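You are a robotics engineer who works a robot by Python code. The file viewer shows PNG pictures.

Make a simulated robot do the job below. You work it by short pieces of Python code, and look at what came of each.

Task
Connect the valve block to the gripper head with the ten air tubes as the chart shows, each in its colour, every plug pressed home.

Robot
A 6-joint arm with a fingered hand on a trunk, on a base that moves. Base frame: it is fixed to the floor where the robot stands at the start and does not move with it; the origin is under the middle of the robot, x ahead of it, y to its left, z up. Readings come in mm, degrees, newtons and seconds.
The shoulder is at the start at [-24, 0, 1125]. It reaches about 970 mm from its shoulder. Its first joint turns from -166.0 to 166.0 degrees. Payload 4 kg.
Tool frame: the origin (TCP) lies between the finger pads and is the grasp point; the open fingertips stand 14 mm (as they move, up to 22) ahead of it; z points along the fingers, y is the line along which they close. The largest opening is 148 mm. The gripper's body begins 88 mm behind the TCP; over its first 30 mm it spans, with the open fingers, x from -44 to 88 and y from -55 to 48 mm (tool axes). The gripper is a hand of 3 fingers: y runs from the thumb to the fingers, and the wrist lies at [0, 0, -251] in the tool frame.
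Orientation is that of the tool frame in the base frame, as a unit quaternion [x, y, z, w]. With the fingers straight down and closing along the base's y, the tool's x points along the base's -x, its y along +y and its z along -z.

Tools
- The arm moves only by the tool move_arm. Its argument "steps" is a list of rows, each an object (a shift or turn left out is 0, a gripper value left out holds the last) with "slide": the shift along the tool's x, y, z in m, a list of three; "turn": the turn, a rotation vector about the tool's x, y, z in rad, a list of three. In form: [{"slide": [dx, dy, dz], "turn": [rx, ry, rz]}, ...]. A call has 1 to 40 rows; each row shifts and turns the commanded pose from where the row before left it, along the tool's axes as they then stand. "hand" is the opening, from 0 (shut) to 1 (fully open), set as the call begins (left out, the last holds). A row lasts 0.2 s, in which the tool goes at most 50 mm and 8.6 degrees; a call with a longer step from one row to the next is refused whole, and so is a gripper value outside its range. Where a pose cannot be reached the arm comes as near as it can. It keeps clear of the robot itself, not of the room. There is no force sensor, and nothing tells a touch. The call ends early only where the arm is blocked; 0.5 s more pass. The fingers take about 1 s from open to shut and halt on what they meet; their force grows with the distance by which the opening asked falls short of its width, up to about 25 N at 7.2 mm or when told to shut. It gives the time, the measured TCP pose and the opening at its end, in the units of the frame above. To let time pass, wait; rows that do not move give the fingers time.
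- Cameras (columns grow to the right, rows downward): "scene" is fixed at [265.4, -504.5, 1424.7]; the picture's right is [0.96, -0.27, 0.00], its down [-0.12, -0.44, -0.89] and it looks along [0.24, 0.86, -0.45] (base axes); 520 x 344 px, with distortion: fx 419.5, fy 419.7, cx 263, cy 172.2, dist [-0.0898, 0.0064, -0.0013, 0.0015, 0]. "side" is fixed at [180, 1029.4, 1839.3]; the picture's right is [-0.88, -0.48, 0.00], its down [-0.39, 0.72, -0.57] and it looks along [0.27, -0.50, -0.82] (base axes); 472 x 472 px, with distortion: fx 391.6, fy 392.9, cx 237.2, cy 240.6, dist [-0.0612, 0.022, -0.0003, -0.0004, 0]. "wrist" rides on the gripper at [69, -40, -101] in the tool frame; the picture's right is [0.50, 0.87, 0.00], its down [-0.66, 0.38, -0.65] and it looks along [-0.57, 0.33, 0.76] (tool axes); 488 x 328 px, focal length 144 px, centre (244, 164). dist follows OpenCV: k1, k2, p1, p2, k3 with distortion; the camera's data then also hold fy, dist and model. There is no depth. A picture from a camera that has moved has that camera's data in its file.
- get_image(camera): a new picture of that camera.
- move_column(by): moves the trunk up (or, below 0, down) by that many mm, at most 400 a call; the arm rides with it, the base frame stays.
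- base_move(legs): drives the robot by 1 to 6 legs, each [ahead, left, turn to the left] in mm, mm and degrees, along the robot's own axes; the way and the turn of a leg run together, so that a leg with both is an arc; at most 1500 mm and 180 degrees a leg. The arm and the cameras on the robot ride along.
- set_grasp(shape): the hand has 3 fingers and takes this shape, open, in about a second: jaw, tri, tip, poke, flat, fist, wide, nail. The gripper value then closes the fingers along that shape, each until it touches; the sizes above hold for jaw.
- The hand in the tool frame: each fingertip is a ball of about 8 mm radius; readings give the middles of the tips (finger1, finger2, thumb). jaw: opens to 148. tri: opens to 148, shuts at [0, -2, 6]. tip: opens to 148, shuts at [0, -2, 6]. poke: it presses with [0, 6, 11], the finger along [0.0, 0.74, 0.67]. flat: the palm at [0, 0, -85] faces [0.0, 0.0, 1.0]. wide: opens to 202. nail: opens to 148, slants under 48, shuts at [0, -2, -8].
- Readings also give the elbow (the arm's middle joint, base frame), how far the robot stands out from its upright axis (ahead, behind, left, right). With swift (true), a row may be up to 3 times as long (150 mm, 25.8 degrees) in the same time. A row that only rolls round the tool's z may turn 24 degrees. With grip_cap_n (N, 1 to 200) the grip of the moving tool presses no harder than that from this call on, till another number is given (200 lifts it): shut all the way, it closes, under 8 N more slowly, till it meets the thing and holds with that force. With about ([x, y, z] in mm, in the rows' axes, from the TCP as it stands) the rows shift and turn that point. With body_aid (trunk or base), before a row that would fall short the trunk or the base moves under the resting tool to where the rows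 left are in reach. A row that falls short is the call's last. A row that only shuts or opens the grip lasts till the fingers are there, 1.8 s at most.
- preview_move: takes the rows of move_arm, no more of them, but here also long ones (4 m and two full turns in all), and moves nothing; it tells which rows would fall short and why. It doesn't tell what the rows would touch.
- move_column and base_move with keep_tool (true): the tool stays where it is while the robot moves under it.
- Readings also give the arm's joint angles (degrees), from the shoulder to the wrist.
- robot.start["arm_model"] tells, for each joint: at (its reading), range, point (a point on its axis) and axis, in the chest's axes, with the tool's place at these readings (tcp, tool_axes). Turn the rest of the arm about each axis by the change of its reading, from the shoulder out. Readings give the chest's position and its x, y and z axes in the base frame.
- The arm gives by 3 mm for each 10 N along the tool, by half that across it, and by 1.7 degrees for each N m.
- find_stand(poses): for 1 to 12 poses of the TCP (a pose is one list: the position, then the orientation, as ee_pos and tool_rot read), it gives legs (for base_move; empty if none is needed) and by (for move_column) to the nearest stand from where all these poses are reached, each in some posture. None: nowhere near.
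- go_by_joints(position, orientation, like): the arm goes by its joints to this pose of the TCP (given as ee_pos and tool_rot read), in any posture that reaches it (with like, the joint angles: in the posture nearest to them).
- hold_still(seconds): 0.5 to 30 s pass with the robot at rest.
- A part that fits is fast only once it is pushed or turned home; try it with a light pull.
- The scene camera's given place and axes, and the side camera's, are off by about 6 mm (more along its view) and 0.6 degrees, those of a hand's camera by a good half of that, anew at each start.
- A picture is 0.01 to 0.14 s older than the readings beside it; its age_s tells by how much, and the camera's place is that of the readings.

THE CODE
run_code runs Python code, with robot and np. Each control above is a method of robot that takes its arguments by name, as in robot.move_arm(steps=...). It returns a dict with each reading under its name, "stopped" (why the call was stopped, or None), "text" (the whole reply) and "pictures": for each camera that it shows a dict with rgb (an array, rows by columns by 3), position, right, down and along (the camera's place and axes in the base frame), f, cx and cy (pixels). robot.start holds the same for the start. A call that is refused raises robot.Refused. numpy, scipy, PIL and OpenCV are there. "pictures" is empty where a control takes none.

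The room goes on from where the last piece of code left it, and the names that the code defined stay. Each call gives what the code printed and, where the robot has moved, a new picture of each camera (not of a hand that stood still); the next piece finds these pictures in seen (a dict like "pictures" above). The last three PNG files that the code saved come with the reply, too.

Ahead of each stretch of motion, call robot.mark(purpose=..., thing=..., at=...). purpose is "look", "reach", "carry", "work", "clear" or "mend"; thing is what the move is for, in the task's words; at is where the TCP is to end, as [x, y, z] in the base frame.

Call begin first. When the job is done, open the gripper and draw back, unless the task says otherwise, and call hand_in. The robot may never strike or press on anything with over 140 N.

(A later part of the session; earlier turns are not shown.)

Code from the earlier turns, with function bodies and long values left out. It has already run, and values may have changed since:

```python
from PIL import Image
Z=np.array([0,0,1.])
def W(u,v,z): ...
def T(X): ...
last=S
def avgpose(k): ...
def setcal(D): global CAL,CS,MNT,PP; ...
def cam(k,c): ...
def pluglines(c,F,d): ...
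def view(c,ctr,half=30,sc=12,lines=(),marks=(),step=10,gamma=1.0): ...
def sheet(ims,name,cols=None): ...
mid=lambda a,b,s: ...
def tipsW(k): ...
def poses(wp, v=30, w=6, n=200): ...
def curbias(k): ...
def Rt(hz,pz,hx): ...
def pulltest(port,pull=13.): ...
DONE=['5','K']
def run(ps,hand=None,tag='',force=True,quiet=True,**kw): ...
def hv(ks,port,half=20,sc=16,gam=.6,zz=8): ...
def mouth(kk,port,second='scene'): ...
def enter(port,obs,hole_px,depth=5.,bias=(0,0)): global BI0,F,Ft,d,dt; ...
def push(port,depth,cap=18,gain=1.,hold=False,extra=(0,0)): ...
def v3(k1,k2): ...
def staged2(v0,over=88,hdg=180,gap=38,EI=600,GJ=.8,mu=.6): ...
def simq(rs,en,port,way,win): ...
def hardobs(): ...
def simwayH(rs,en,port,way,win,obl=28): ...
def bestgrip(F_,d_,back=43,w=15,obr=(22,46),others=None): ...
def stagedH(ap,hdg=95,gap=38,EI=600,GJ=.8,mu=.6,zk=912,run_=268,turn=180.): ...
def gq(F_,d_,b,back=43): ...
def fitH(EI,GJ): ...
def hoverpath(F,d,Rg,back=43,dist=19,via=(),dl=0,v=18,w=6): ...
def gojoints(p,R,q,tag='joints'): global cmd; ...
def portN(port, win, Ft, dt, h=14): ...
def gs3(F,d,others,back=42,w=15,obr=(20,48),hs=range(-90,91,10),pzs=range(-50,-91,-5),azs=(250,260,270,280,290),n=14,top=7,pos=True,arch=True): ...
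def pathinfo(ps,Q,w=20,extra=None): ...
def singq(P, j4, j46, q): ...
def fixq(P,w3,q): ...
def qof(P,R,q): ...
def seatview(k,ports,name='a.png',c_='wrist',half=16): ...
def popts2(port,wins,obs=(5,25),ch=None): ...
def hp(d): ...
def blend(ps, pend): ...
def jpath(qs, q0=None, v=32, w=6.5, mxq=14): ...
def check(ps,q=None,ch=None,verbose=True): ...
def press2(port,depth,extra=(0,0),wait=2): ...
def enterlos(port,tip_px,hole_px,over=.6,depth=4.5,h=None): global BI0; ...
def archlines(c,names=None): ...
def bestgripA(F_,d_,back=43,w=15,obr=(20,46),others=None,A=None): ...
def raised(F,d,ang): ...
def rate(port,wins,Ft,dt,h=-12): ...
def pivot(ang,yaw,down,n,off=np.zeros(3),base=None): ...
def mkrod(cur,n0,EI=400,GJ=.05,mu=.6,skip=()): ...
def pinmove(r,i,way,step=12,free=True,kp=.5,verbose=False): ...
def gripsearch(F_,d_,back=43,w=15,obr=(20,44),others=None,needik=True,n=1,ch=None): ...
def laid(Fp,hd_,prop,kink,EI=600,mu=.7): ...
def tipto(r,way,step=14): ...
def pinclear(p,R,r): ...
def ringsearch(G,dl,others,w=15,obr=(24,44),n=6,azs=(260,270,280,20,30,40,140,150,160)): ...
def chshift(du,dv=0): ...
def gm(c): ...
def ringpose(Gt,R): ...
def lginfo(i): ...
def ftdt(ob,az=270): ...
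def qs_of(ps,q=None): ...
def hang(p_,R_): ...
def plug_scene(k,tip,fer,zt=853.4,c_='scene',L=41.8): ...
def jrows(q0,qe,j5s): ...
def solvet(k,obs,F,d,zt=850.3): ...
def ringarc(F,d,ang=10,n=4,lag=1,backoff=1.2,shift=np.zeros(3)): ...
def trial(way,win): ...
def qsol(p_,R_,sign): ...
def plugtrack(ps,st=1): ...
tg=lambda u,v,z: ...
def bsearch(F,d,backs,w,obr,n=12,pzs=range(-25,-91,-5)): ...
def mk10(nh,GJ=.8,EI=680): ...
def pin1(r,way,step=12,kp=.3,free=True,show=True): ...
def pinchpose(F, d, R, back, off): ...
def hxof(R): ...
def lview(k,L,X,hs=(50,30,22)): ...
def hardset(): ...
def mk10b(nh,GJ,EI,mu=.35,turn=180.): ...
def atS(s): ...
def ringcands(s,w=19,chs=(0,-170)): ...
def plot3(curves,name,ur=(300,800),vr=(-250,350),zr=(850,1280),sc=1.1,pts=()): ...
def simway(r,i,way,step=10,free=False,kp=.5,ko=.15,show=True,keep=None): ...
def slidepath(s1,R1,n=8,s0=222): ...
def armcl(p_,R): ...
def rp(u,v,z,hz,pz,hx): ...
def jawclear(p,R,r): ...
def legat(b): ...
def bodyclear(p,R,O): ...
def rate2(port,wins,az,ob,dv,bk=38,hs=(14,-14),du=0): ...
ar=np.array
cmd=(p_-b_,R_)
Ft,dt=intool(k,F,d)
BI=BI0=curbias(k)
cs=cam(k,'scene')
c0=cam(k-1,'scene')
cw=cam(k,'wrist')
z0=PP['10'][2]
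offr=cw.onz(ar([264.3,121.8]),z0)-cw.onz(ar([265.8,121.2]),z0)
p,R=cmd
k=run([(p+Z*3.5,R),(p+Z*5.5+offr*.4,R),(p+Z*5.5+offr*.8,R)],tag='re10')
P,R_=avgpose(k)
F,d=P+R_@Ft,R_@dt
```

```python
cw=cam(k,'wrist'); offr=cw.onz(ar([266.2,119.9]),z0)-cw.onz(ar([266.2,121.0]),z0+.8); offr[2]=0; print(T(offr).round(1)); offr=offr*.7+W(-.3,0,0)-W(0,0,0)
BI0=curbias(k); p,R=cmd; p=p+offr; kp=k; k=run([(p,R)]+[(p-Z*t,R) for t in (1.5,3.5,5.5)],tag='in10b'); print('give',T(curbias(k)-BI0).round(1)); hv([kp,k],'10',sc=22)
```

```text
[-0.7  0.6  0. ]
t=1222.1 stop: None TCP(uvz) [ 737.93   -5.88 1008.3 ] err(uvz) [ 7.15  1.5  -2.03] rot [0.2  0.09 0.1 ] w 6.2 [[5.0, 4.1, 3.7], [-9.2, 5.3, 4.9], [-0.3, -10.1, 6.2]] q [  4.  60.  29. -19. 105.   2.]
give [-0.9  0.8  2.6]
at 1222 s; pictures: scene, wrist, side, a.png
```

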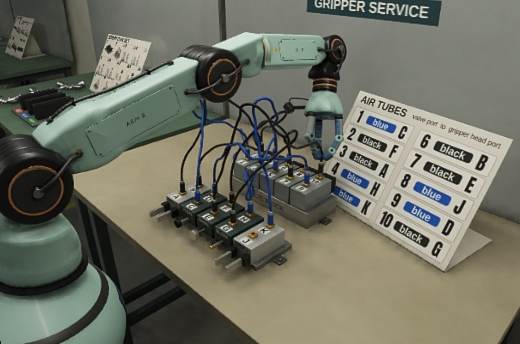

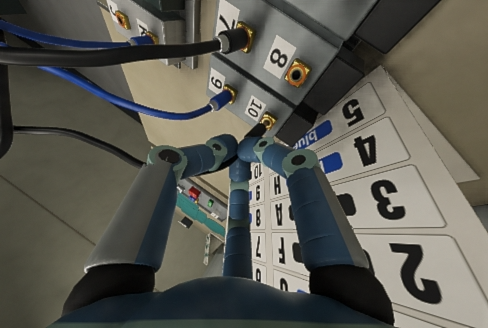

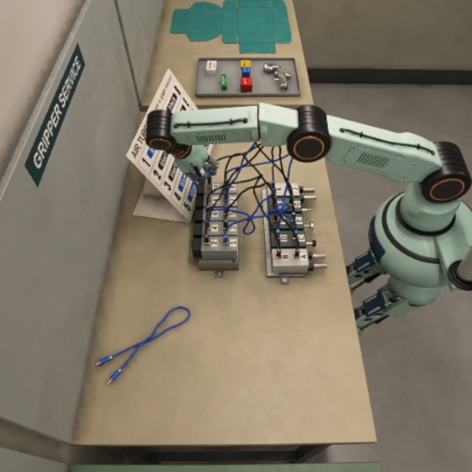

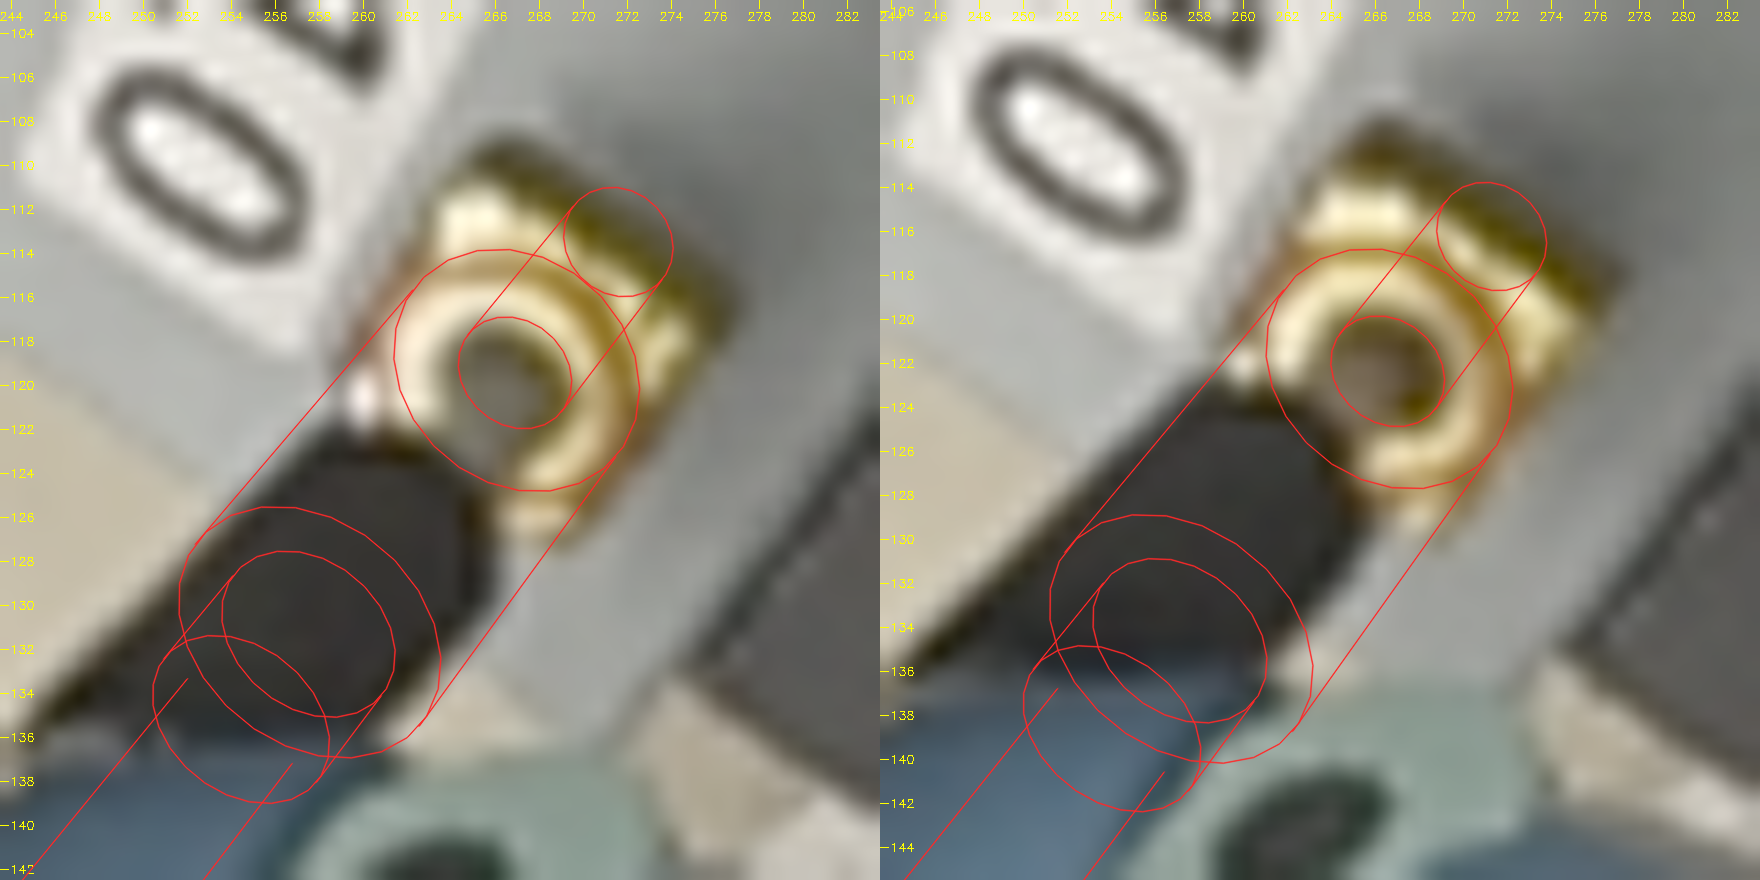

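```python
print((T(tipsW(k).mean(0))-T(PP['10'])).round(1)); BI0=BI0+Z*1.2
k=push('10',9,gain=.6,extra=(-.4,-.8))
```

```text
[-2.7 -1.4 55.7]
t=1223.4 stop: None TCP(uvz) [ 739.77   -5.65 1001.5 ] err(uvz) [7.79 1.71 0.17] rot [0.05 0.14 0.12] w 6.6 [[5.0, 4.1, 3.7], [-9.2, 5.3, 4.9], [-0.3, -10.3, 4.8]] q [  3.  61.  28. -19. 105.   2.]
give [-0.4  1.5  3.2] [[5.0, 4.1, 3.7], [-9.2, 5.3, 4.9], [-0.3, -10.3, 4.8]] tips [-0.9 -0.5 49. ]
at 1223 s; pictures: scene, wrist, side, a.png
```

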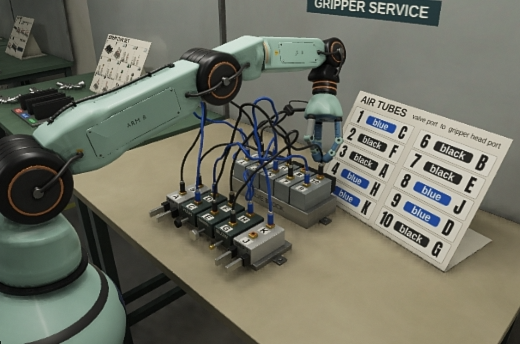

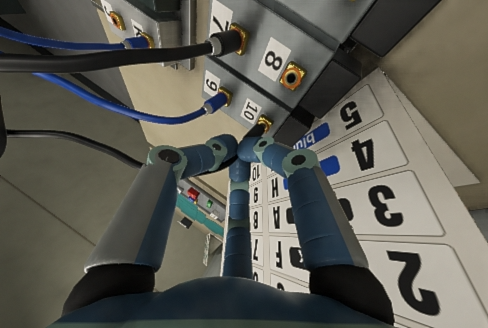

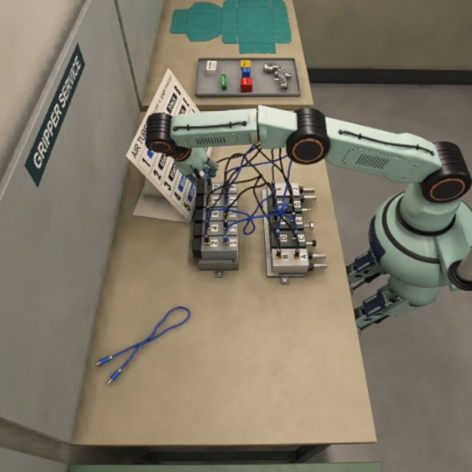

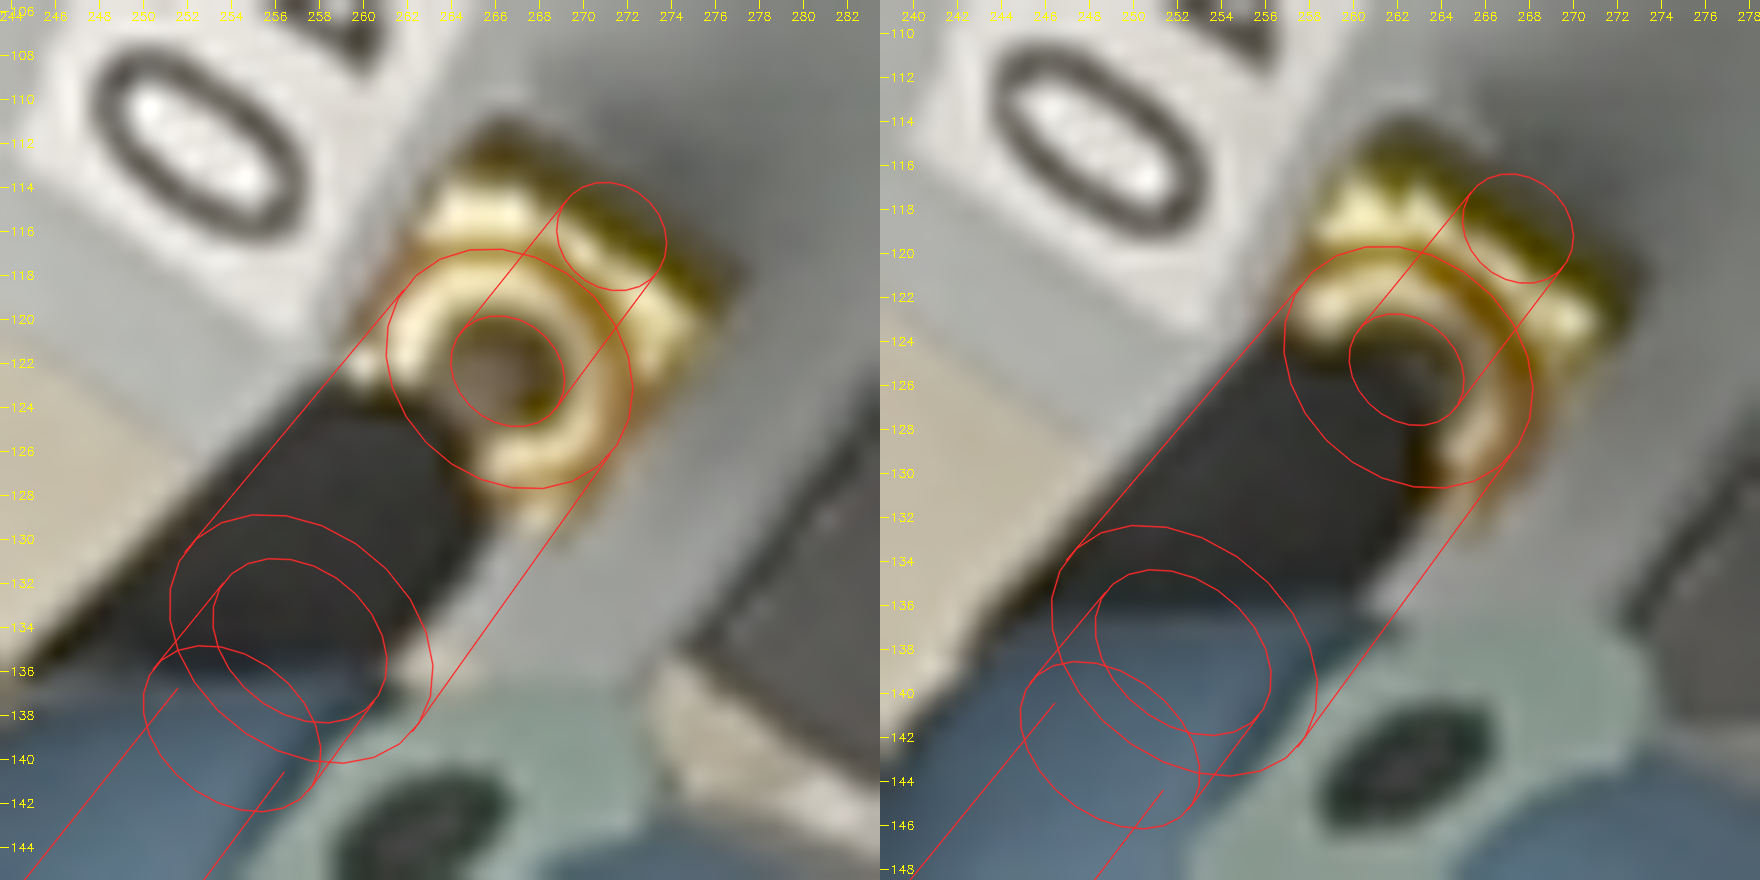

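```python
kp=k; ps=pivot(9,0,7,4,off=W(.8,1.2,0)-W(0,0,0)); print(qs_of(ps)[-1].round())
robot.mark(purpose='work',thing='press the plug into port 10',at=(ps[-1][0]+BI).round().tolist())
k=run(ps,hand=0,tag='pivot10',grip_cap_n=18); print('give',T(curbias(k)-BI0).round(1),last['fingertips'],'tips',(T(tipsW(k).mean(0))-T(PP['10'])).round(1)); hv([kp,k],'10',sc=22)
cs=cam(k,'scene'); Image.fromarray(view(cs,(320,166),14,26,lines=pluglines(cs,PP['10'],-Z),gamma=.7,step=2)).save('b.png')
```

```text
[  6.  51.  48. -13.  89.   4.]
t=1224.8 stop: None TCP(uvz) [738.98  -5.44 997.3 ] err(uvz) [6.8  1.21 2.6 ] rot [-0.09 -0.16  0.23] w 7.0 [[2.4, 2.7, 2.1], [-8.3, 3.2, 3.8], [0.7, -8.5, 5.0]] q [  5.  51.  46. -13.  90.   4.]
give [-1.   1.2  5.8] [[2.4, 2.7, 2.1], [-8.3, 3.2, 3.8], [0.7, -8.5, 5.0]] tips [-1.2  0.3 45.4]
at 1225 s; pictures: scene, wrist, side, a.png, b.png
```

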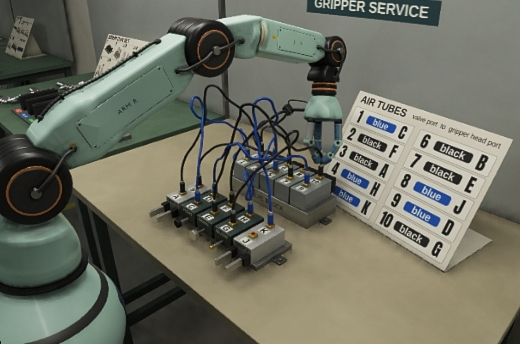

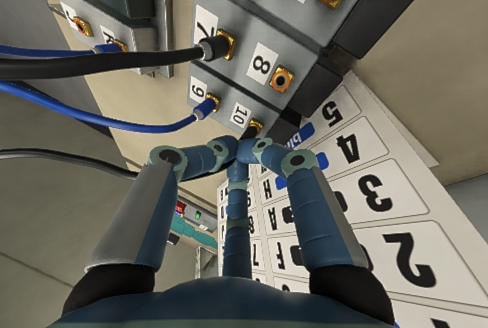

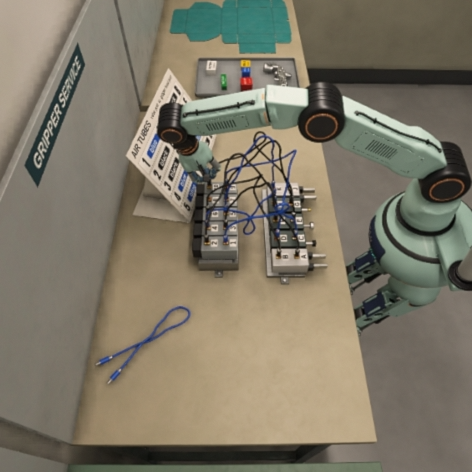

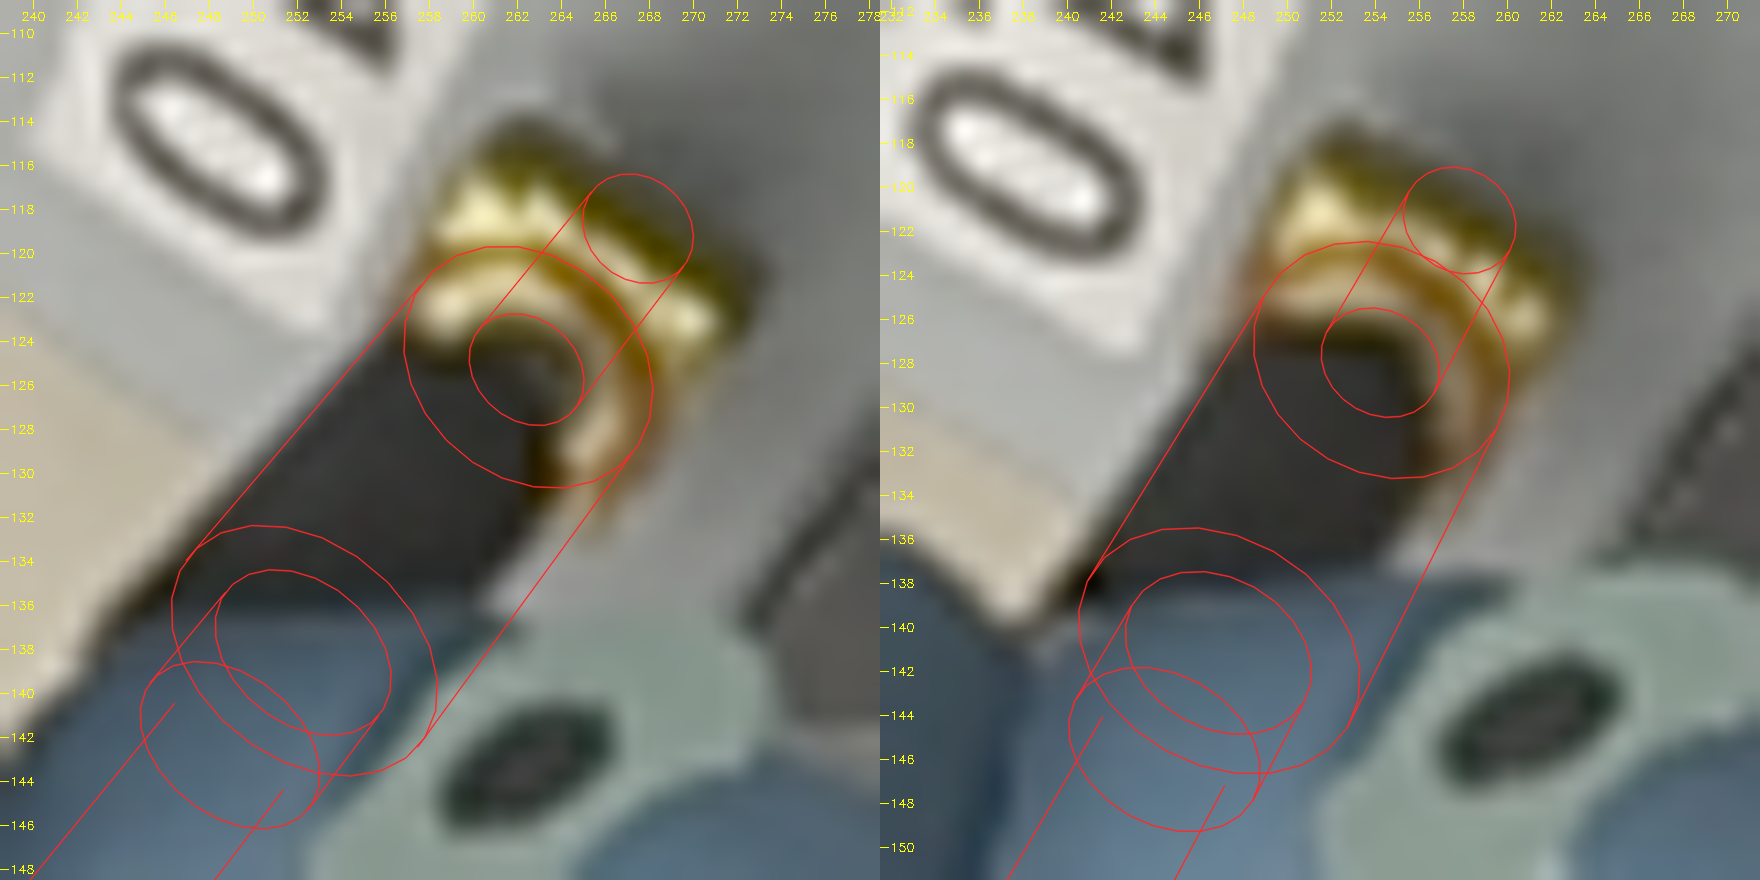

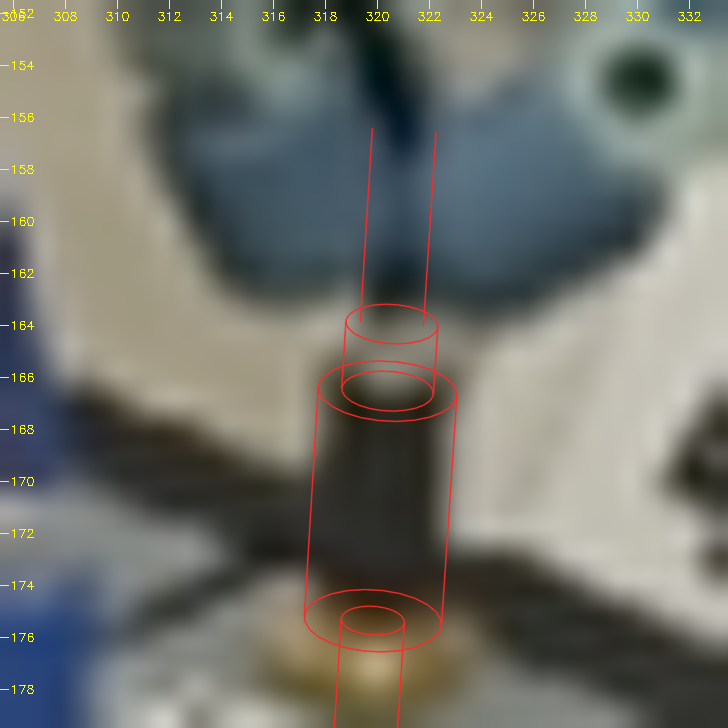

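```python
k=press2('10',9.5,wait=0)
cs=cam(k,'scene'); Image.fromarray(view(cs,(320,166),14,26,lines=pluglines(cs,PP['10'],-Z),gamma=.7,step=2)).save('b.png')
```

```text
t=1226.2 stop: None TCP(uvz) [738.95  -4.05 991.8 ] err(uvz) [6.78 2.6  6.6 ] rot [-0.13 -0.34  0.22] w 7.6 [[2.4, 2.7, 2.1], [-9.4, 2.9, 3.2], [-0.3, -8.7, 3.5]] q [  5.  52.  47. -13.  89.   4.]
give [-0.5  1.7  8.8] [[2.4, 2.7, 2.1], [-9.4, 2.9, 3.2], [-0.3, -8.7, 3.5]] tips [-0.8  0.4 39.8]
at 1226 s; pictures: scene, wrist, side, a.png, b.png
```

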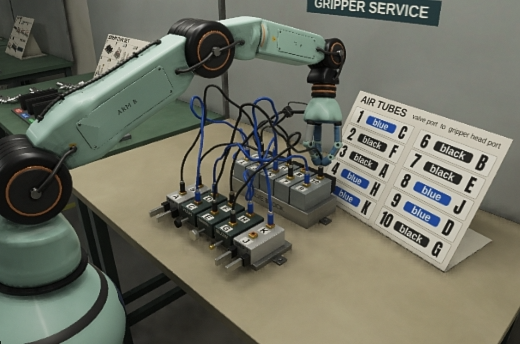

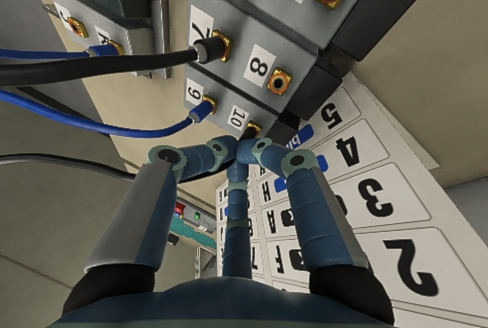

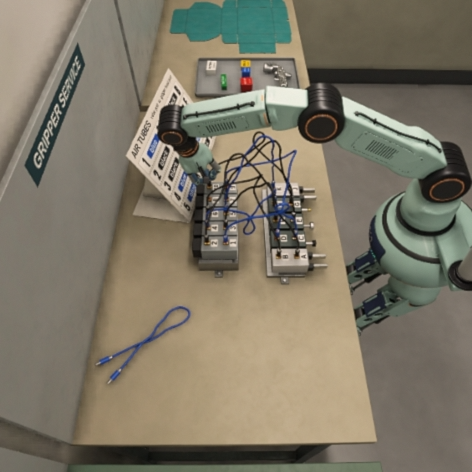

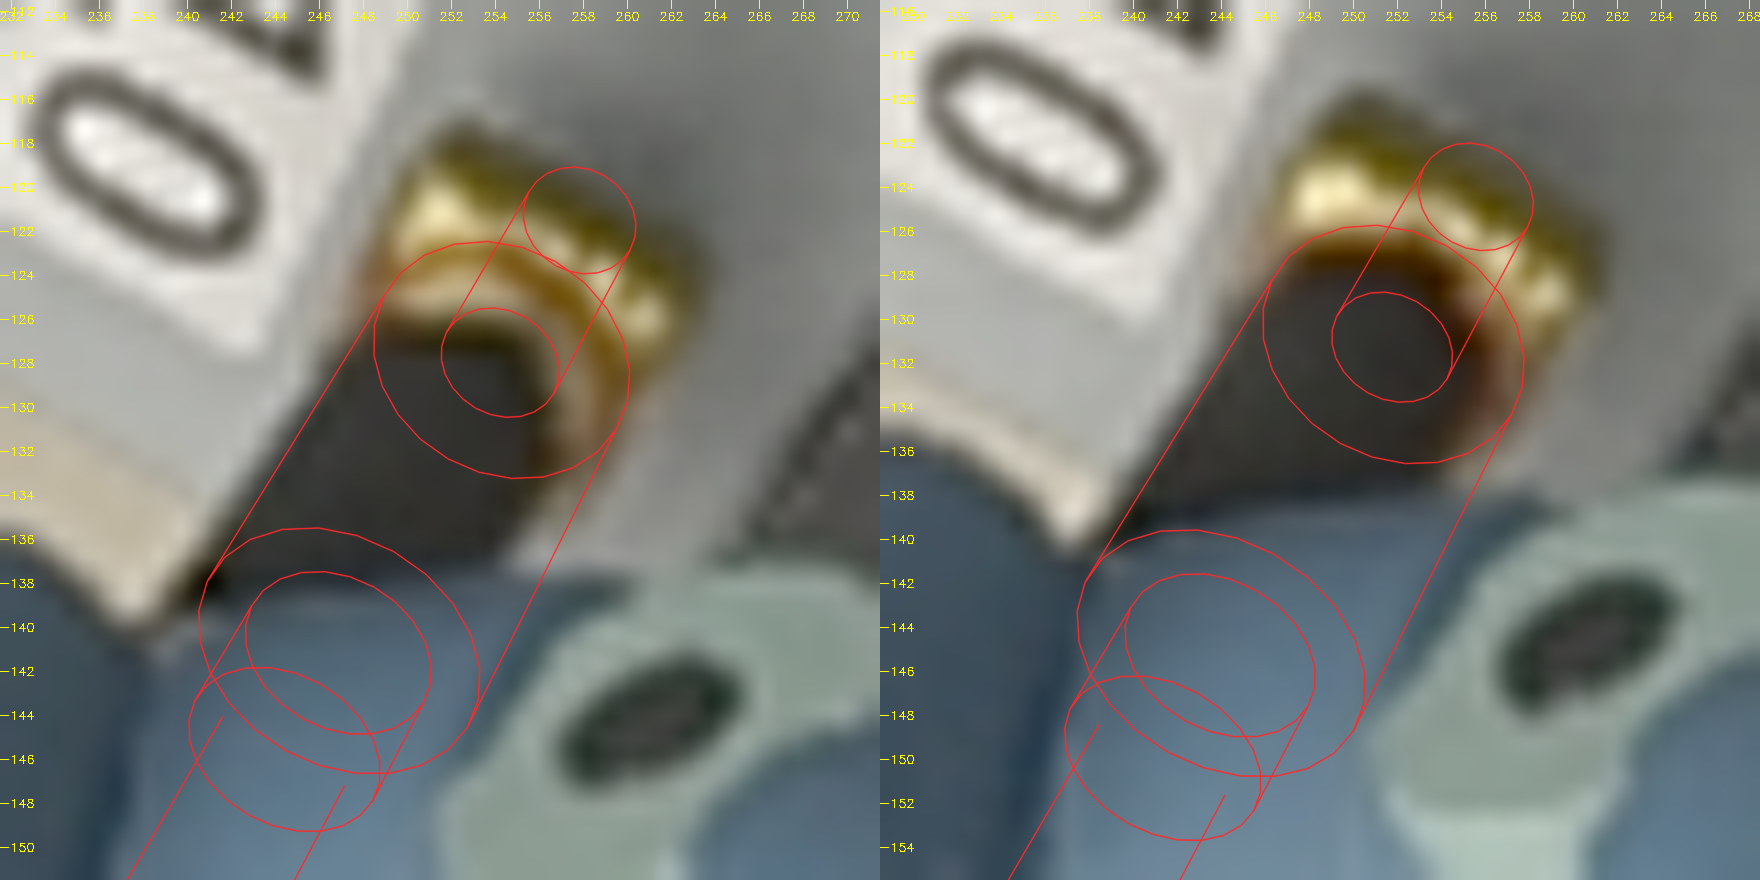

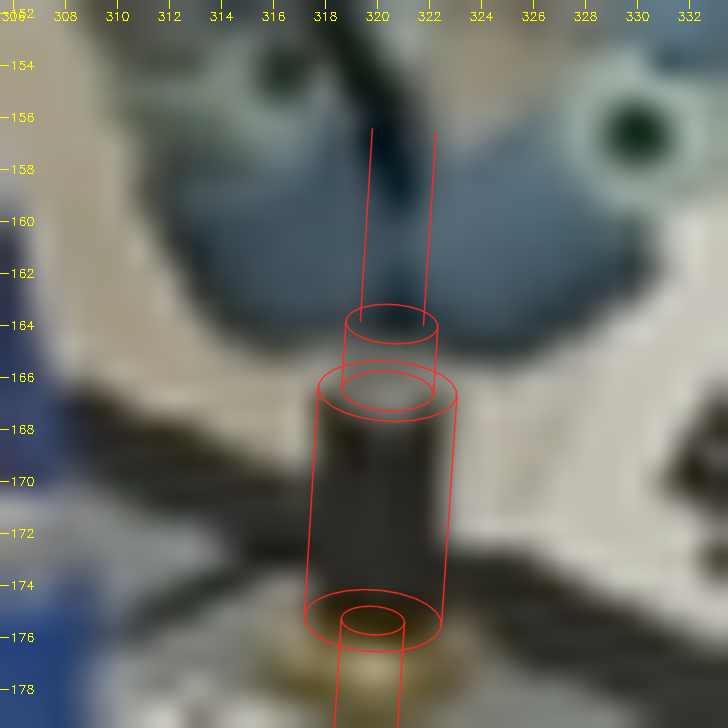

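```python
k=press2('10',2.6,wait=0); kpress=k; print(T(avgpose(k)[0]).round(1))
k=pulltest('10',16.); print('tips',(T(tipsW(k).mean(0))-T(PP['10'])).round(1)); hv([kpress,k],'10',sc=22)
```

```text
t=1226.9 stop: None TCP(uvz) [741.1   -4.11 991.  ] err(uvz) [8.93 2.54 8.4 ] rot [-0.23 -0.39  0.24] w 8.5 [[2.8, 1.8, 1.9], [-8.6, 1.6, 3.5], [-0.3, -8.7, 3.5]] q [  5.  52.  46. -13.  89.   4.]
give [ 0.7  1.9 11.1] [[2.8, 1.8, 1.9], [-8.6, 1.6, 3.5], [-0.3, -8.7, 3.5]] tips [-0.2  1.1 39.5]
[740.8  -4.7 990.8]
t=1228.0 stop: None TCP(uvz) [739.74  -4.49 997.2 ] err(uvz) [ 7.57  2.16 -1.4 ] rot [ 0.13 -0.06  0.25] w 6.5 [[2.9, 2.9, 2.2], [-7.7, 3.8, 3.9], [0.1, -7.7, 5.2]] q [  5.  52.  46. -13.  90.   3.]
pull give [-0.3  1.9  1. ]
tips [ 0.   1.1 44.2]
at 1228 s; pictures: scene, wrist, side, a.png
```

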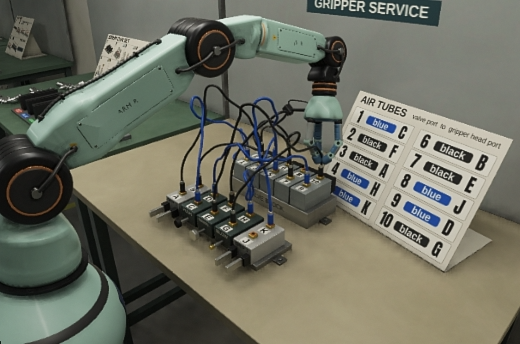

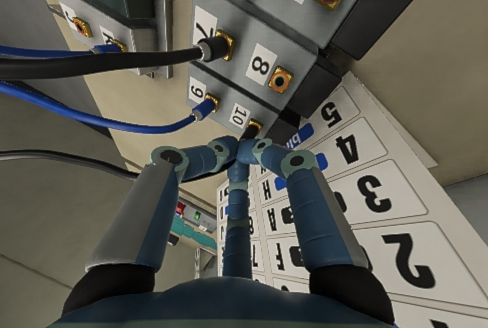

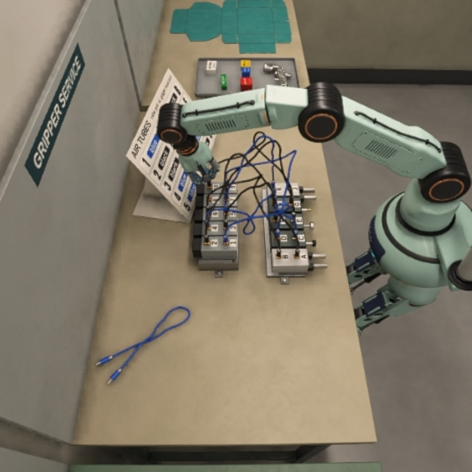

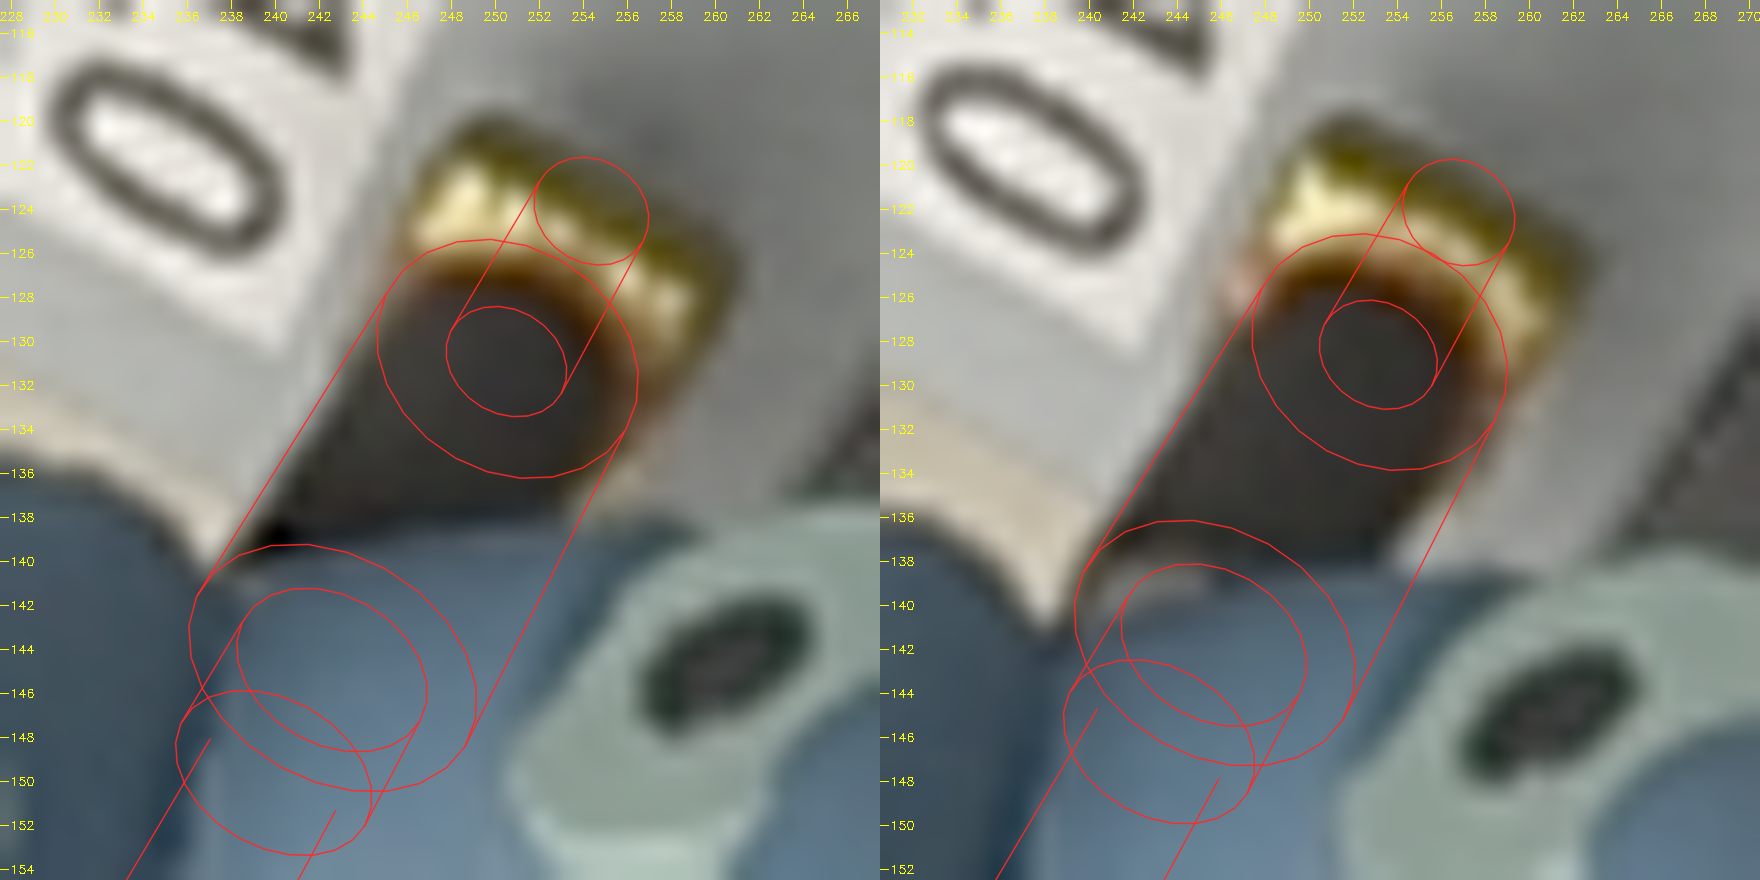

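```python
p,R=cmd; kp=k; k=run([(p+Z*2.5,R),(p+Z*4.5,R)],tag='pull10b'); print('give',T(curbias(k)-BI0).round(1),'tips',(T(tipsW(k).mean(0))-T(PP['10'])).round(1)); hv([kp,k],'10',sc=22)
```

```text
t=1228.8 stop: None TCP(uvz) [739.81  -5.79 999.2 ] err(uvz) [ 7.64  0.86 -3.9 ] rot [0.33 0.04 0.21] w 4.9 [[3.5, 3.8, 3.5], [-8.7, 2.6, 4.0], [0.1, -7.7, 5.2]] q [  5.  51.  46. -13.  90.   3.]
give [-0.4  1.2 -1.3] tips [-0.4  0.1 46.1]
at 1229 s; pictures: scene, wrist, side, a.png
```

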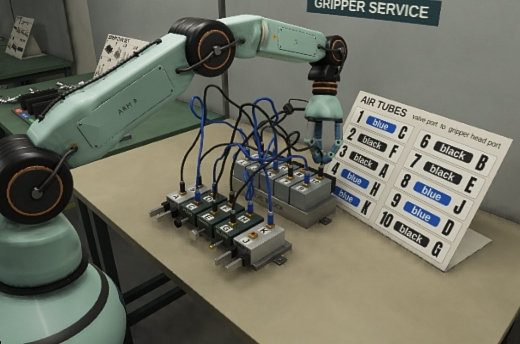

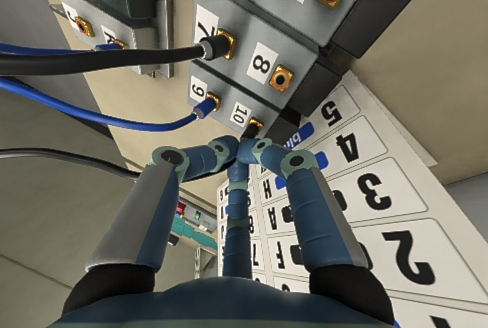

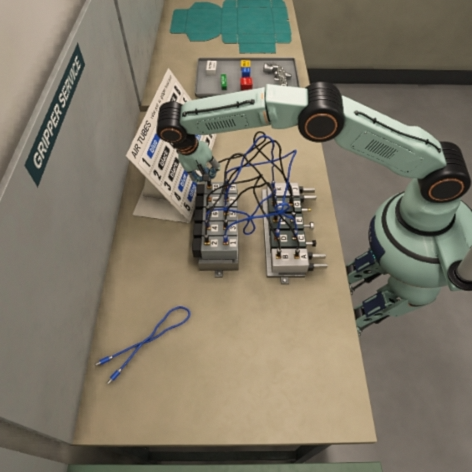

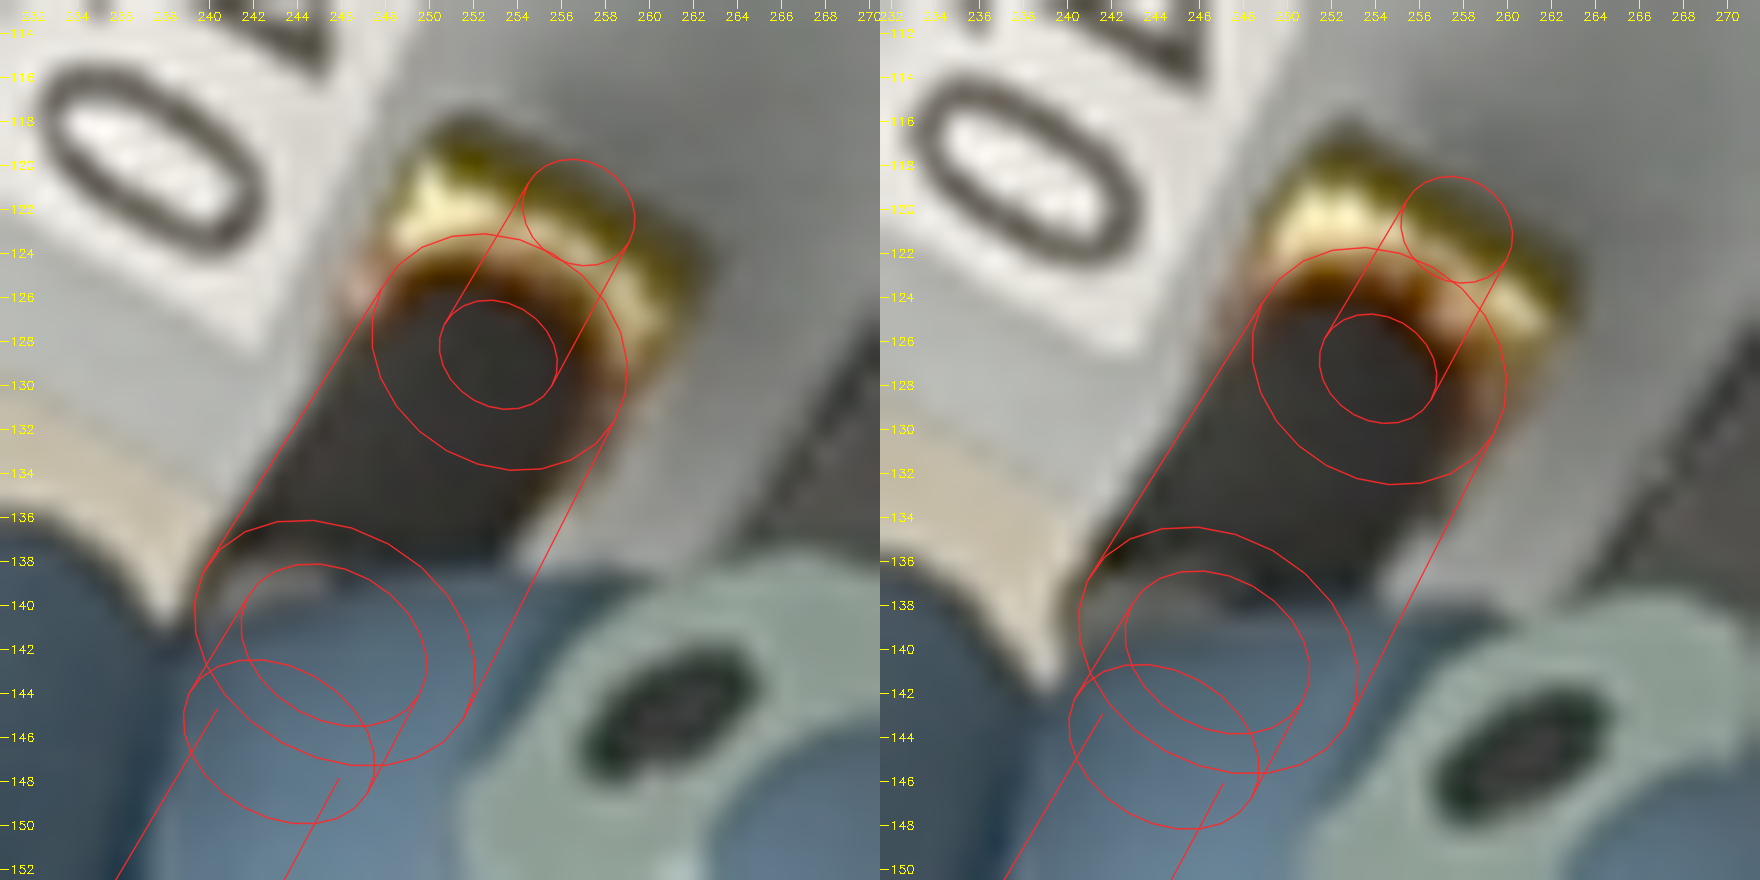

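```python
p,R=cmd; kp=k; k=run([(p+Z*1.6,R),(p+Z*3.2,R)],tag='pull10c'); print('give',T(curbias(k)-BI0).round(1),'tips',(T(tipsW(k).mean(0))-T(PP['10'])).round(1)); hv([kp,k],'10',sc=22)
```

```text
t=1229.6 stop: None TCP(uvz) [ 739.7    -6.19 1000.5 ] err(uvz) [ 7.53  0.46 -5.8 ] rot [0.32 0.02 0.12] w 5.4 [[3.5, 3.8, 3.5], [-8.1, 2.5, 3.7], [0.1, -7.7, 5.2]] q [  5.  51.  46. -13.  90.   3.]
give [-0.5  0.6 -3. ] tips [-0.4 -0.2 47.6]
at 1230 s; pictures: scene, wrist, side, a.png
```

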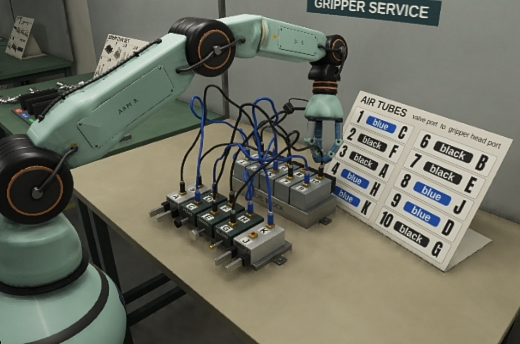

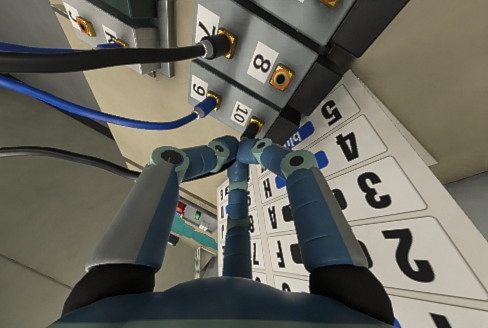

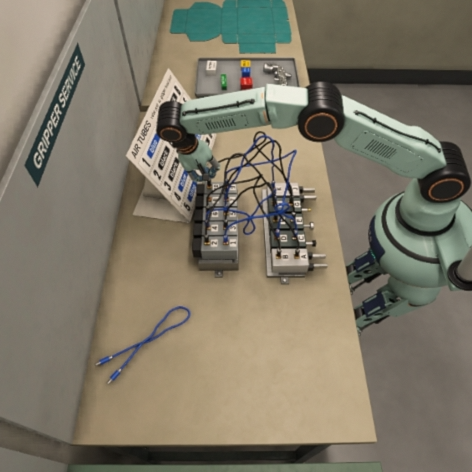

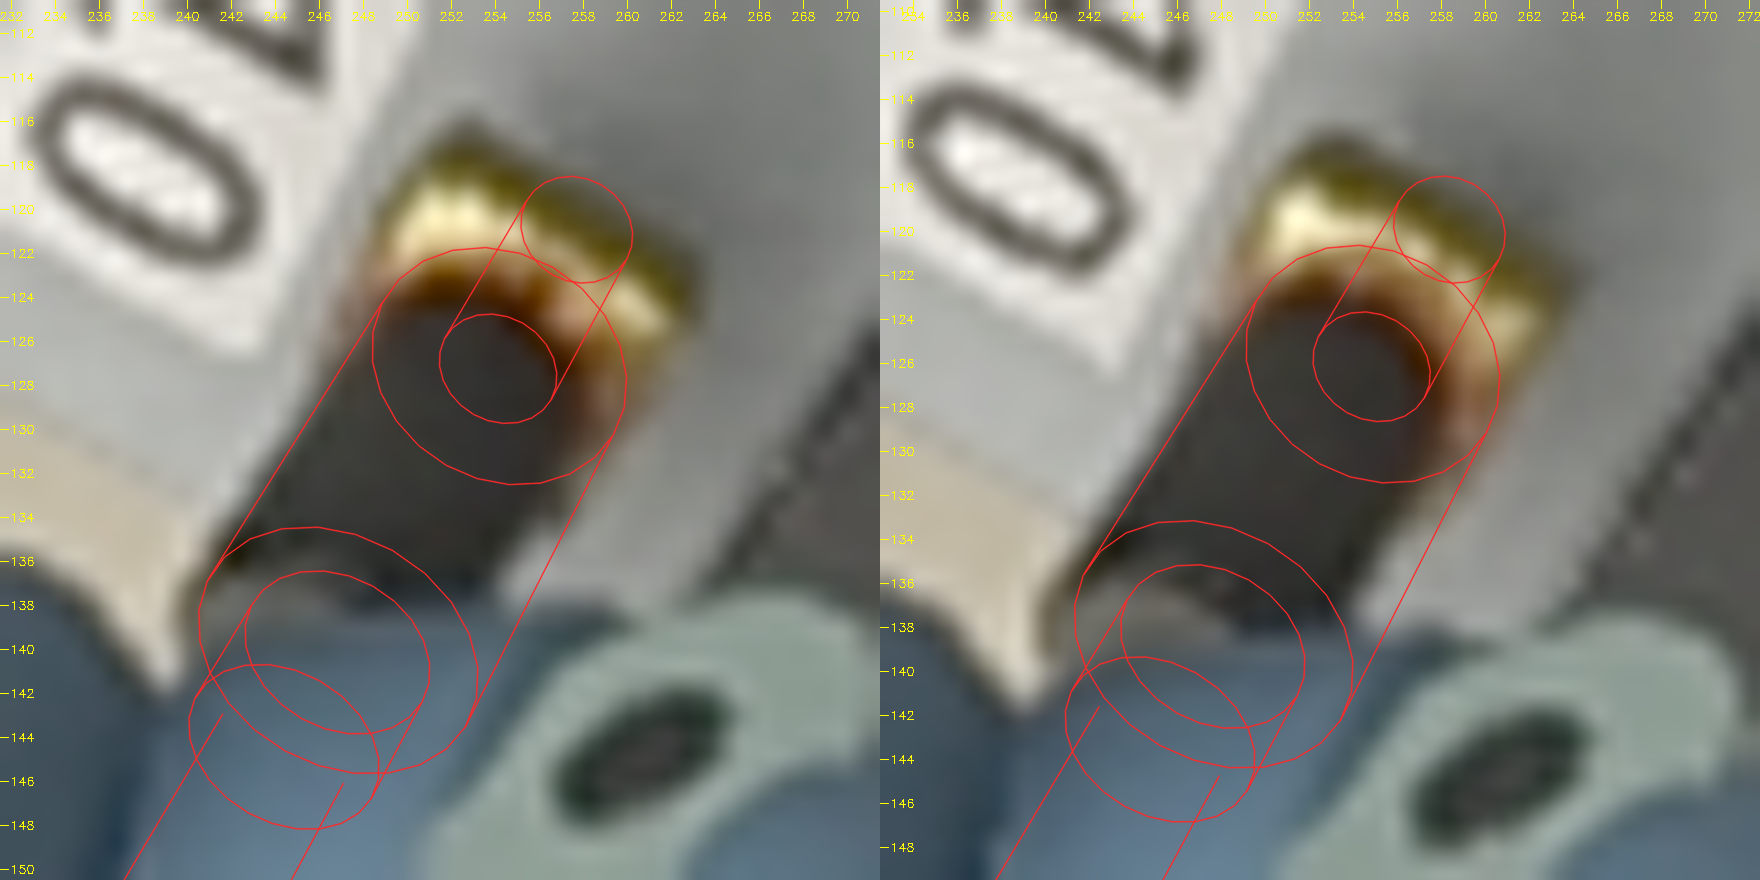

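```python
BI=BI0.copy(); p,R=cmd; DONE=list(DONE)+['10'] if not isinstance(DONE,set) else DONE|{'10'}
p1=p-Z*3.5; up=poses([(p1-R[:,2]*22+W(4,3,0)-W(0,0,0),R)],v=12) if False else None
robot.mark(purpose='clear',thing='black tube 10-G',at=(p+BI+Z*90).round().tolist())
k=run([(p-Z*2,R),(p1,R),(p1,R)],hand=25/148,tag='open10')
R2=Rt(222,-78,hxof(R)); ps=poses([(p1+W(8,4,22)-W(0,0,0),R),(p1+W(18,-4,60)-W(0,0,0),mid(R,R2) if False else Rt(222,-74,hxof(R))),(p1+W(20,-20,110)-W(0,0,0),R2)],v=20,w=4); Q=qs_of(ps); print(Q.round().astype(int).tolist()); pathinfo(ps,Q,25)
k=run(ps,tag='clear10')
cw=cam(k,'wrist'); cs=cam(k,'scene'); cd=cam(k,'side'); seatview(k,['10','9','7','6'])
sheet([view(cs,(280,165),75,6,gamma=.7),view(cd,(250,165),55,8,gamma=.7)],'b.png')
```

```text
t=1230.8 stop: None TCP(uvz) [ 739.47   -6.4  1000.6 ] err(uvz) [ 7.3   0.25 -2.2 ] rot [0.15 0.07 0.07] w 27.2 [[17.5, 9.7, 5.4], [-18.0, 11.5, 6.8], [0.3, -22.0, 6.0]] q [  5.  51.  46. -13.  90.   3.]
[[5, 52, 43, -13, 92, 3], [5, 53, 38, -13, 96, 2], [6, 53, 36, -12, 97, 2], [7, 51, 36, -11, 96, 2], [7, 50, 35, -10, 97, 1], [8, 50, 32, -9, 99, 0], [9, 50, 30, -9, 100, -1], [9, 50, 28, -8, 101, -1]]
rows 8 hard [14, 30, 46, 63, 80, 97, 107, 111]
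tubes [16, 32, 47, 59, 63, 70, 75, 77]
tcp [[743, -4, 1008], [755, -6, 1043], [759, -16, 1078], [760, -25, 1106]]
t=1232.8 stop: None TCP(uvz) [ 759.25  -26.33 1108.  ] err(uvz) [ 7.07  0.32 -4.8 ] rot [-0.21 -0.02  0.01] w 25.1 [[17.5, 9.7, 5.4], [-16.7, 10.2, 5.9], [-0.1, -20.2, 6.4]] q [  9.  50.  30.  -8. 100.  -1.]
at 1233 s; pictures: scene, wrist, side, a.png, b.png
```

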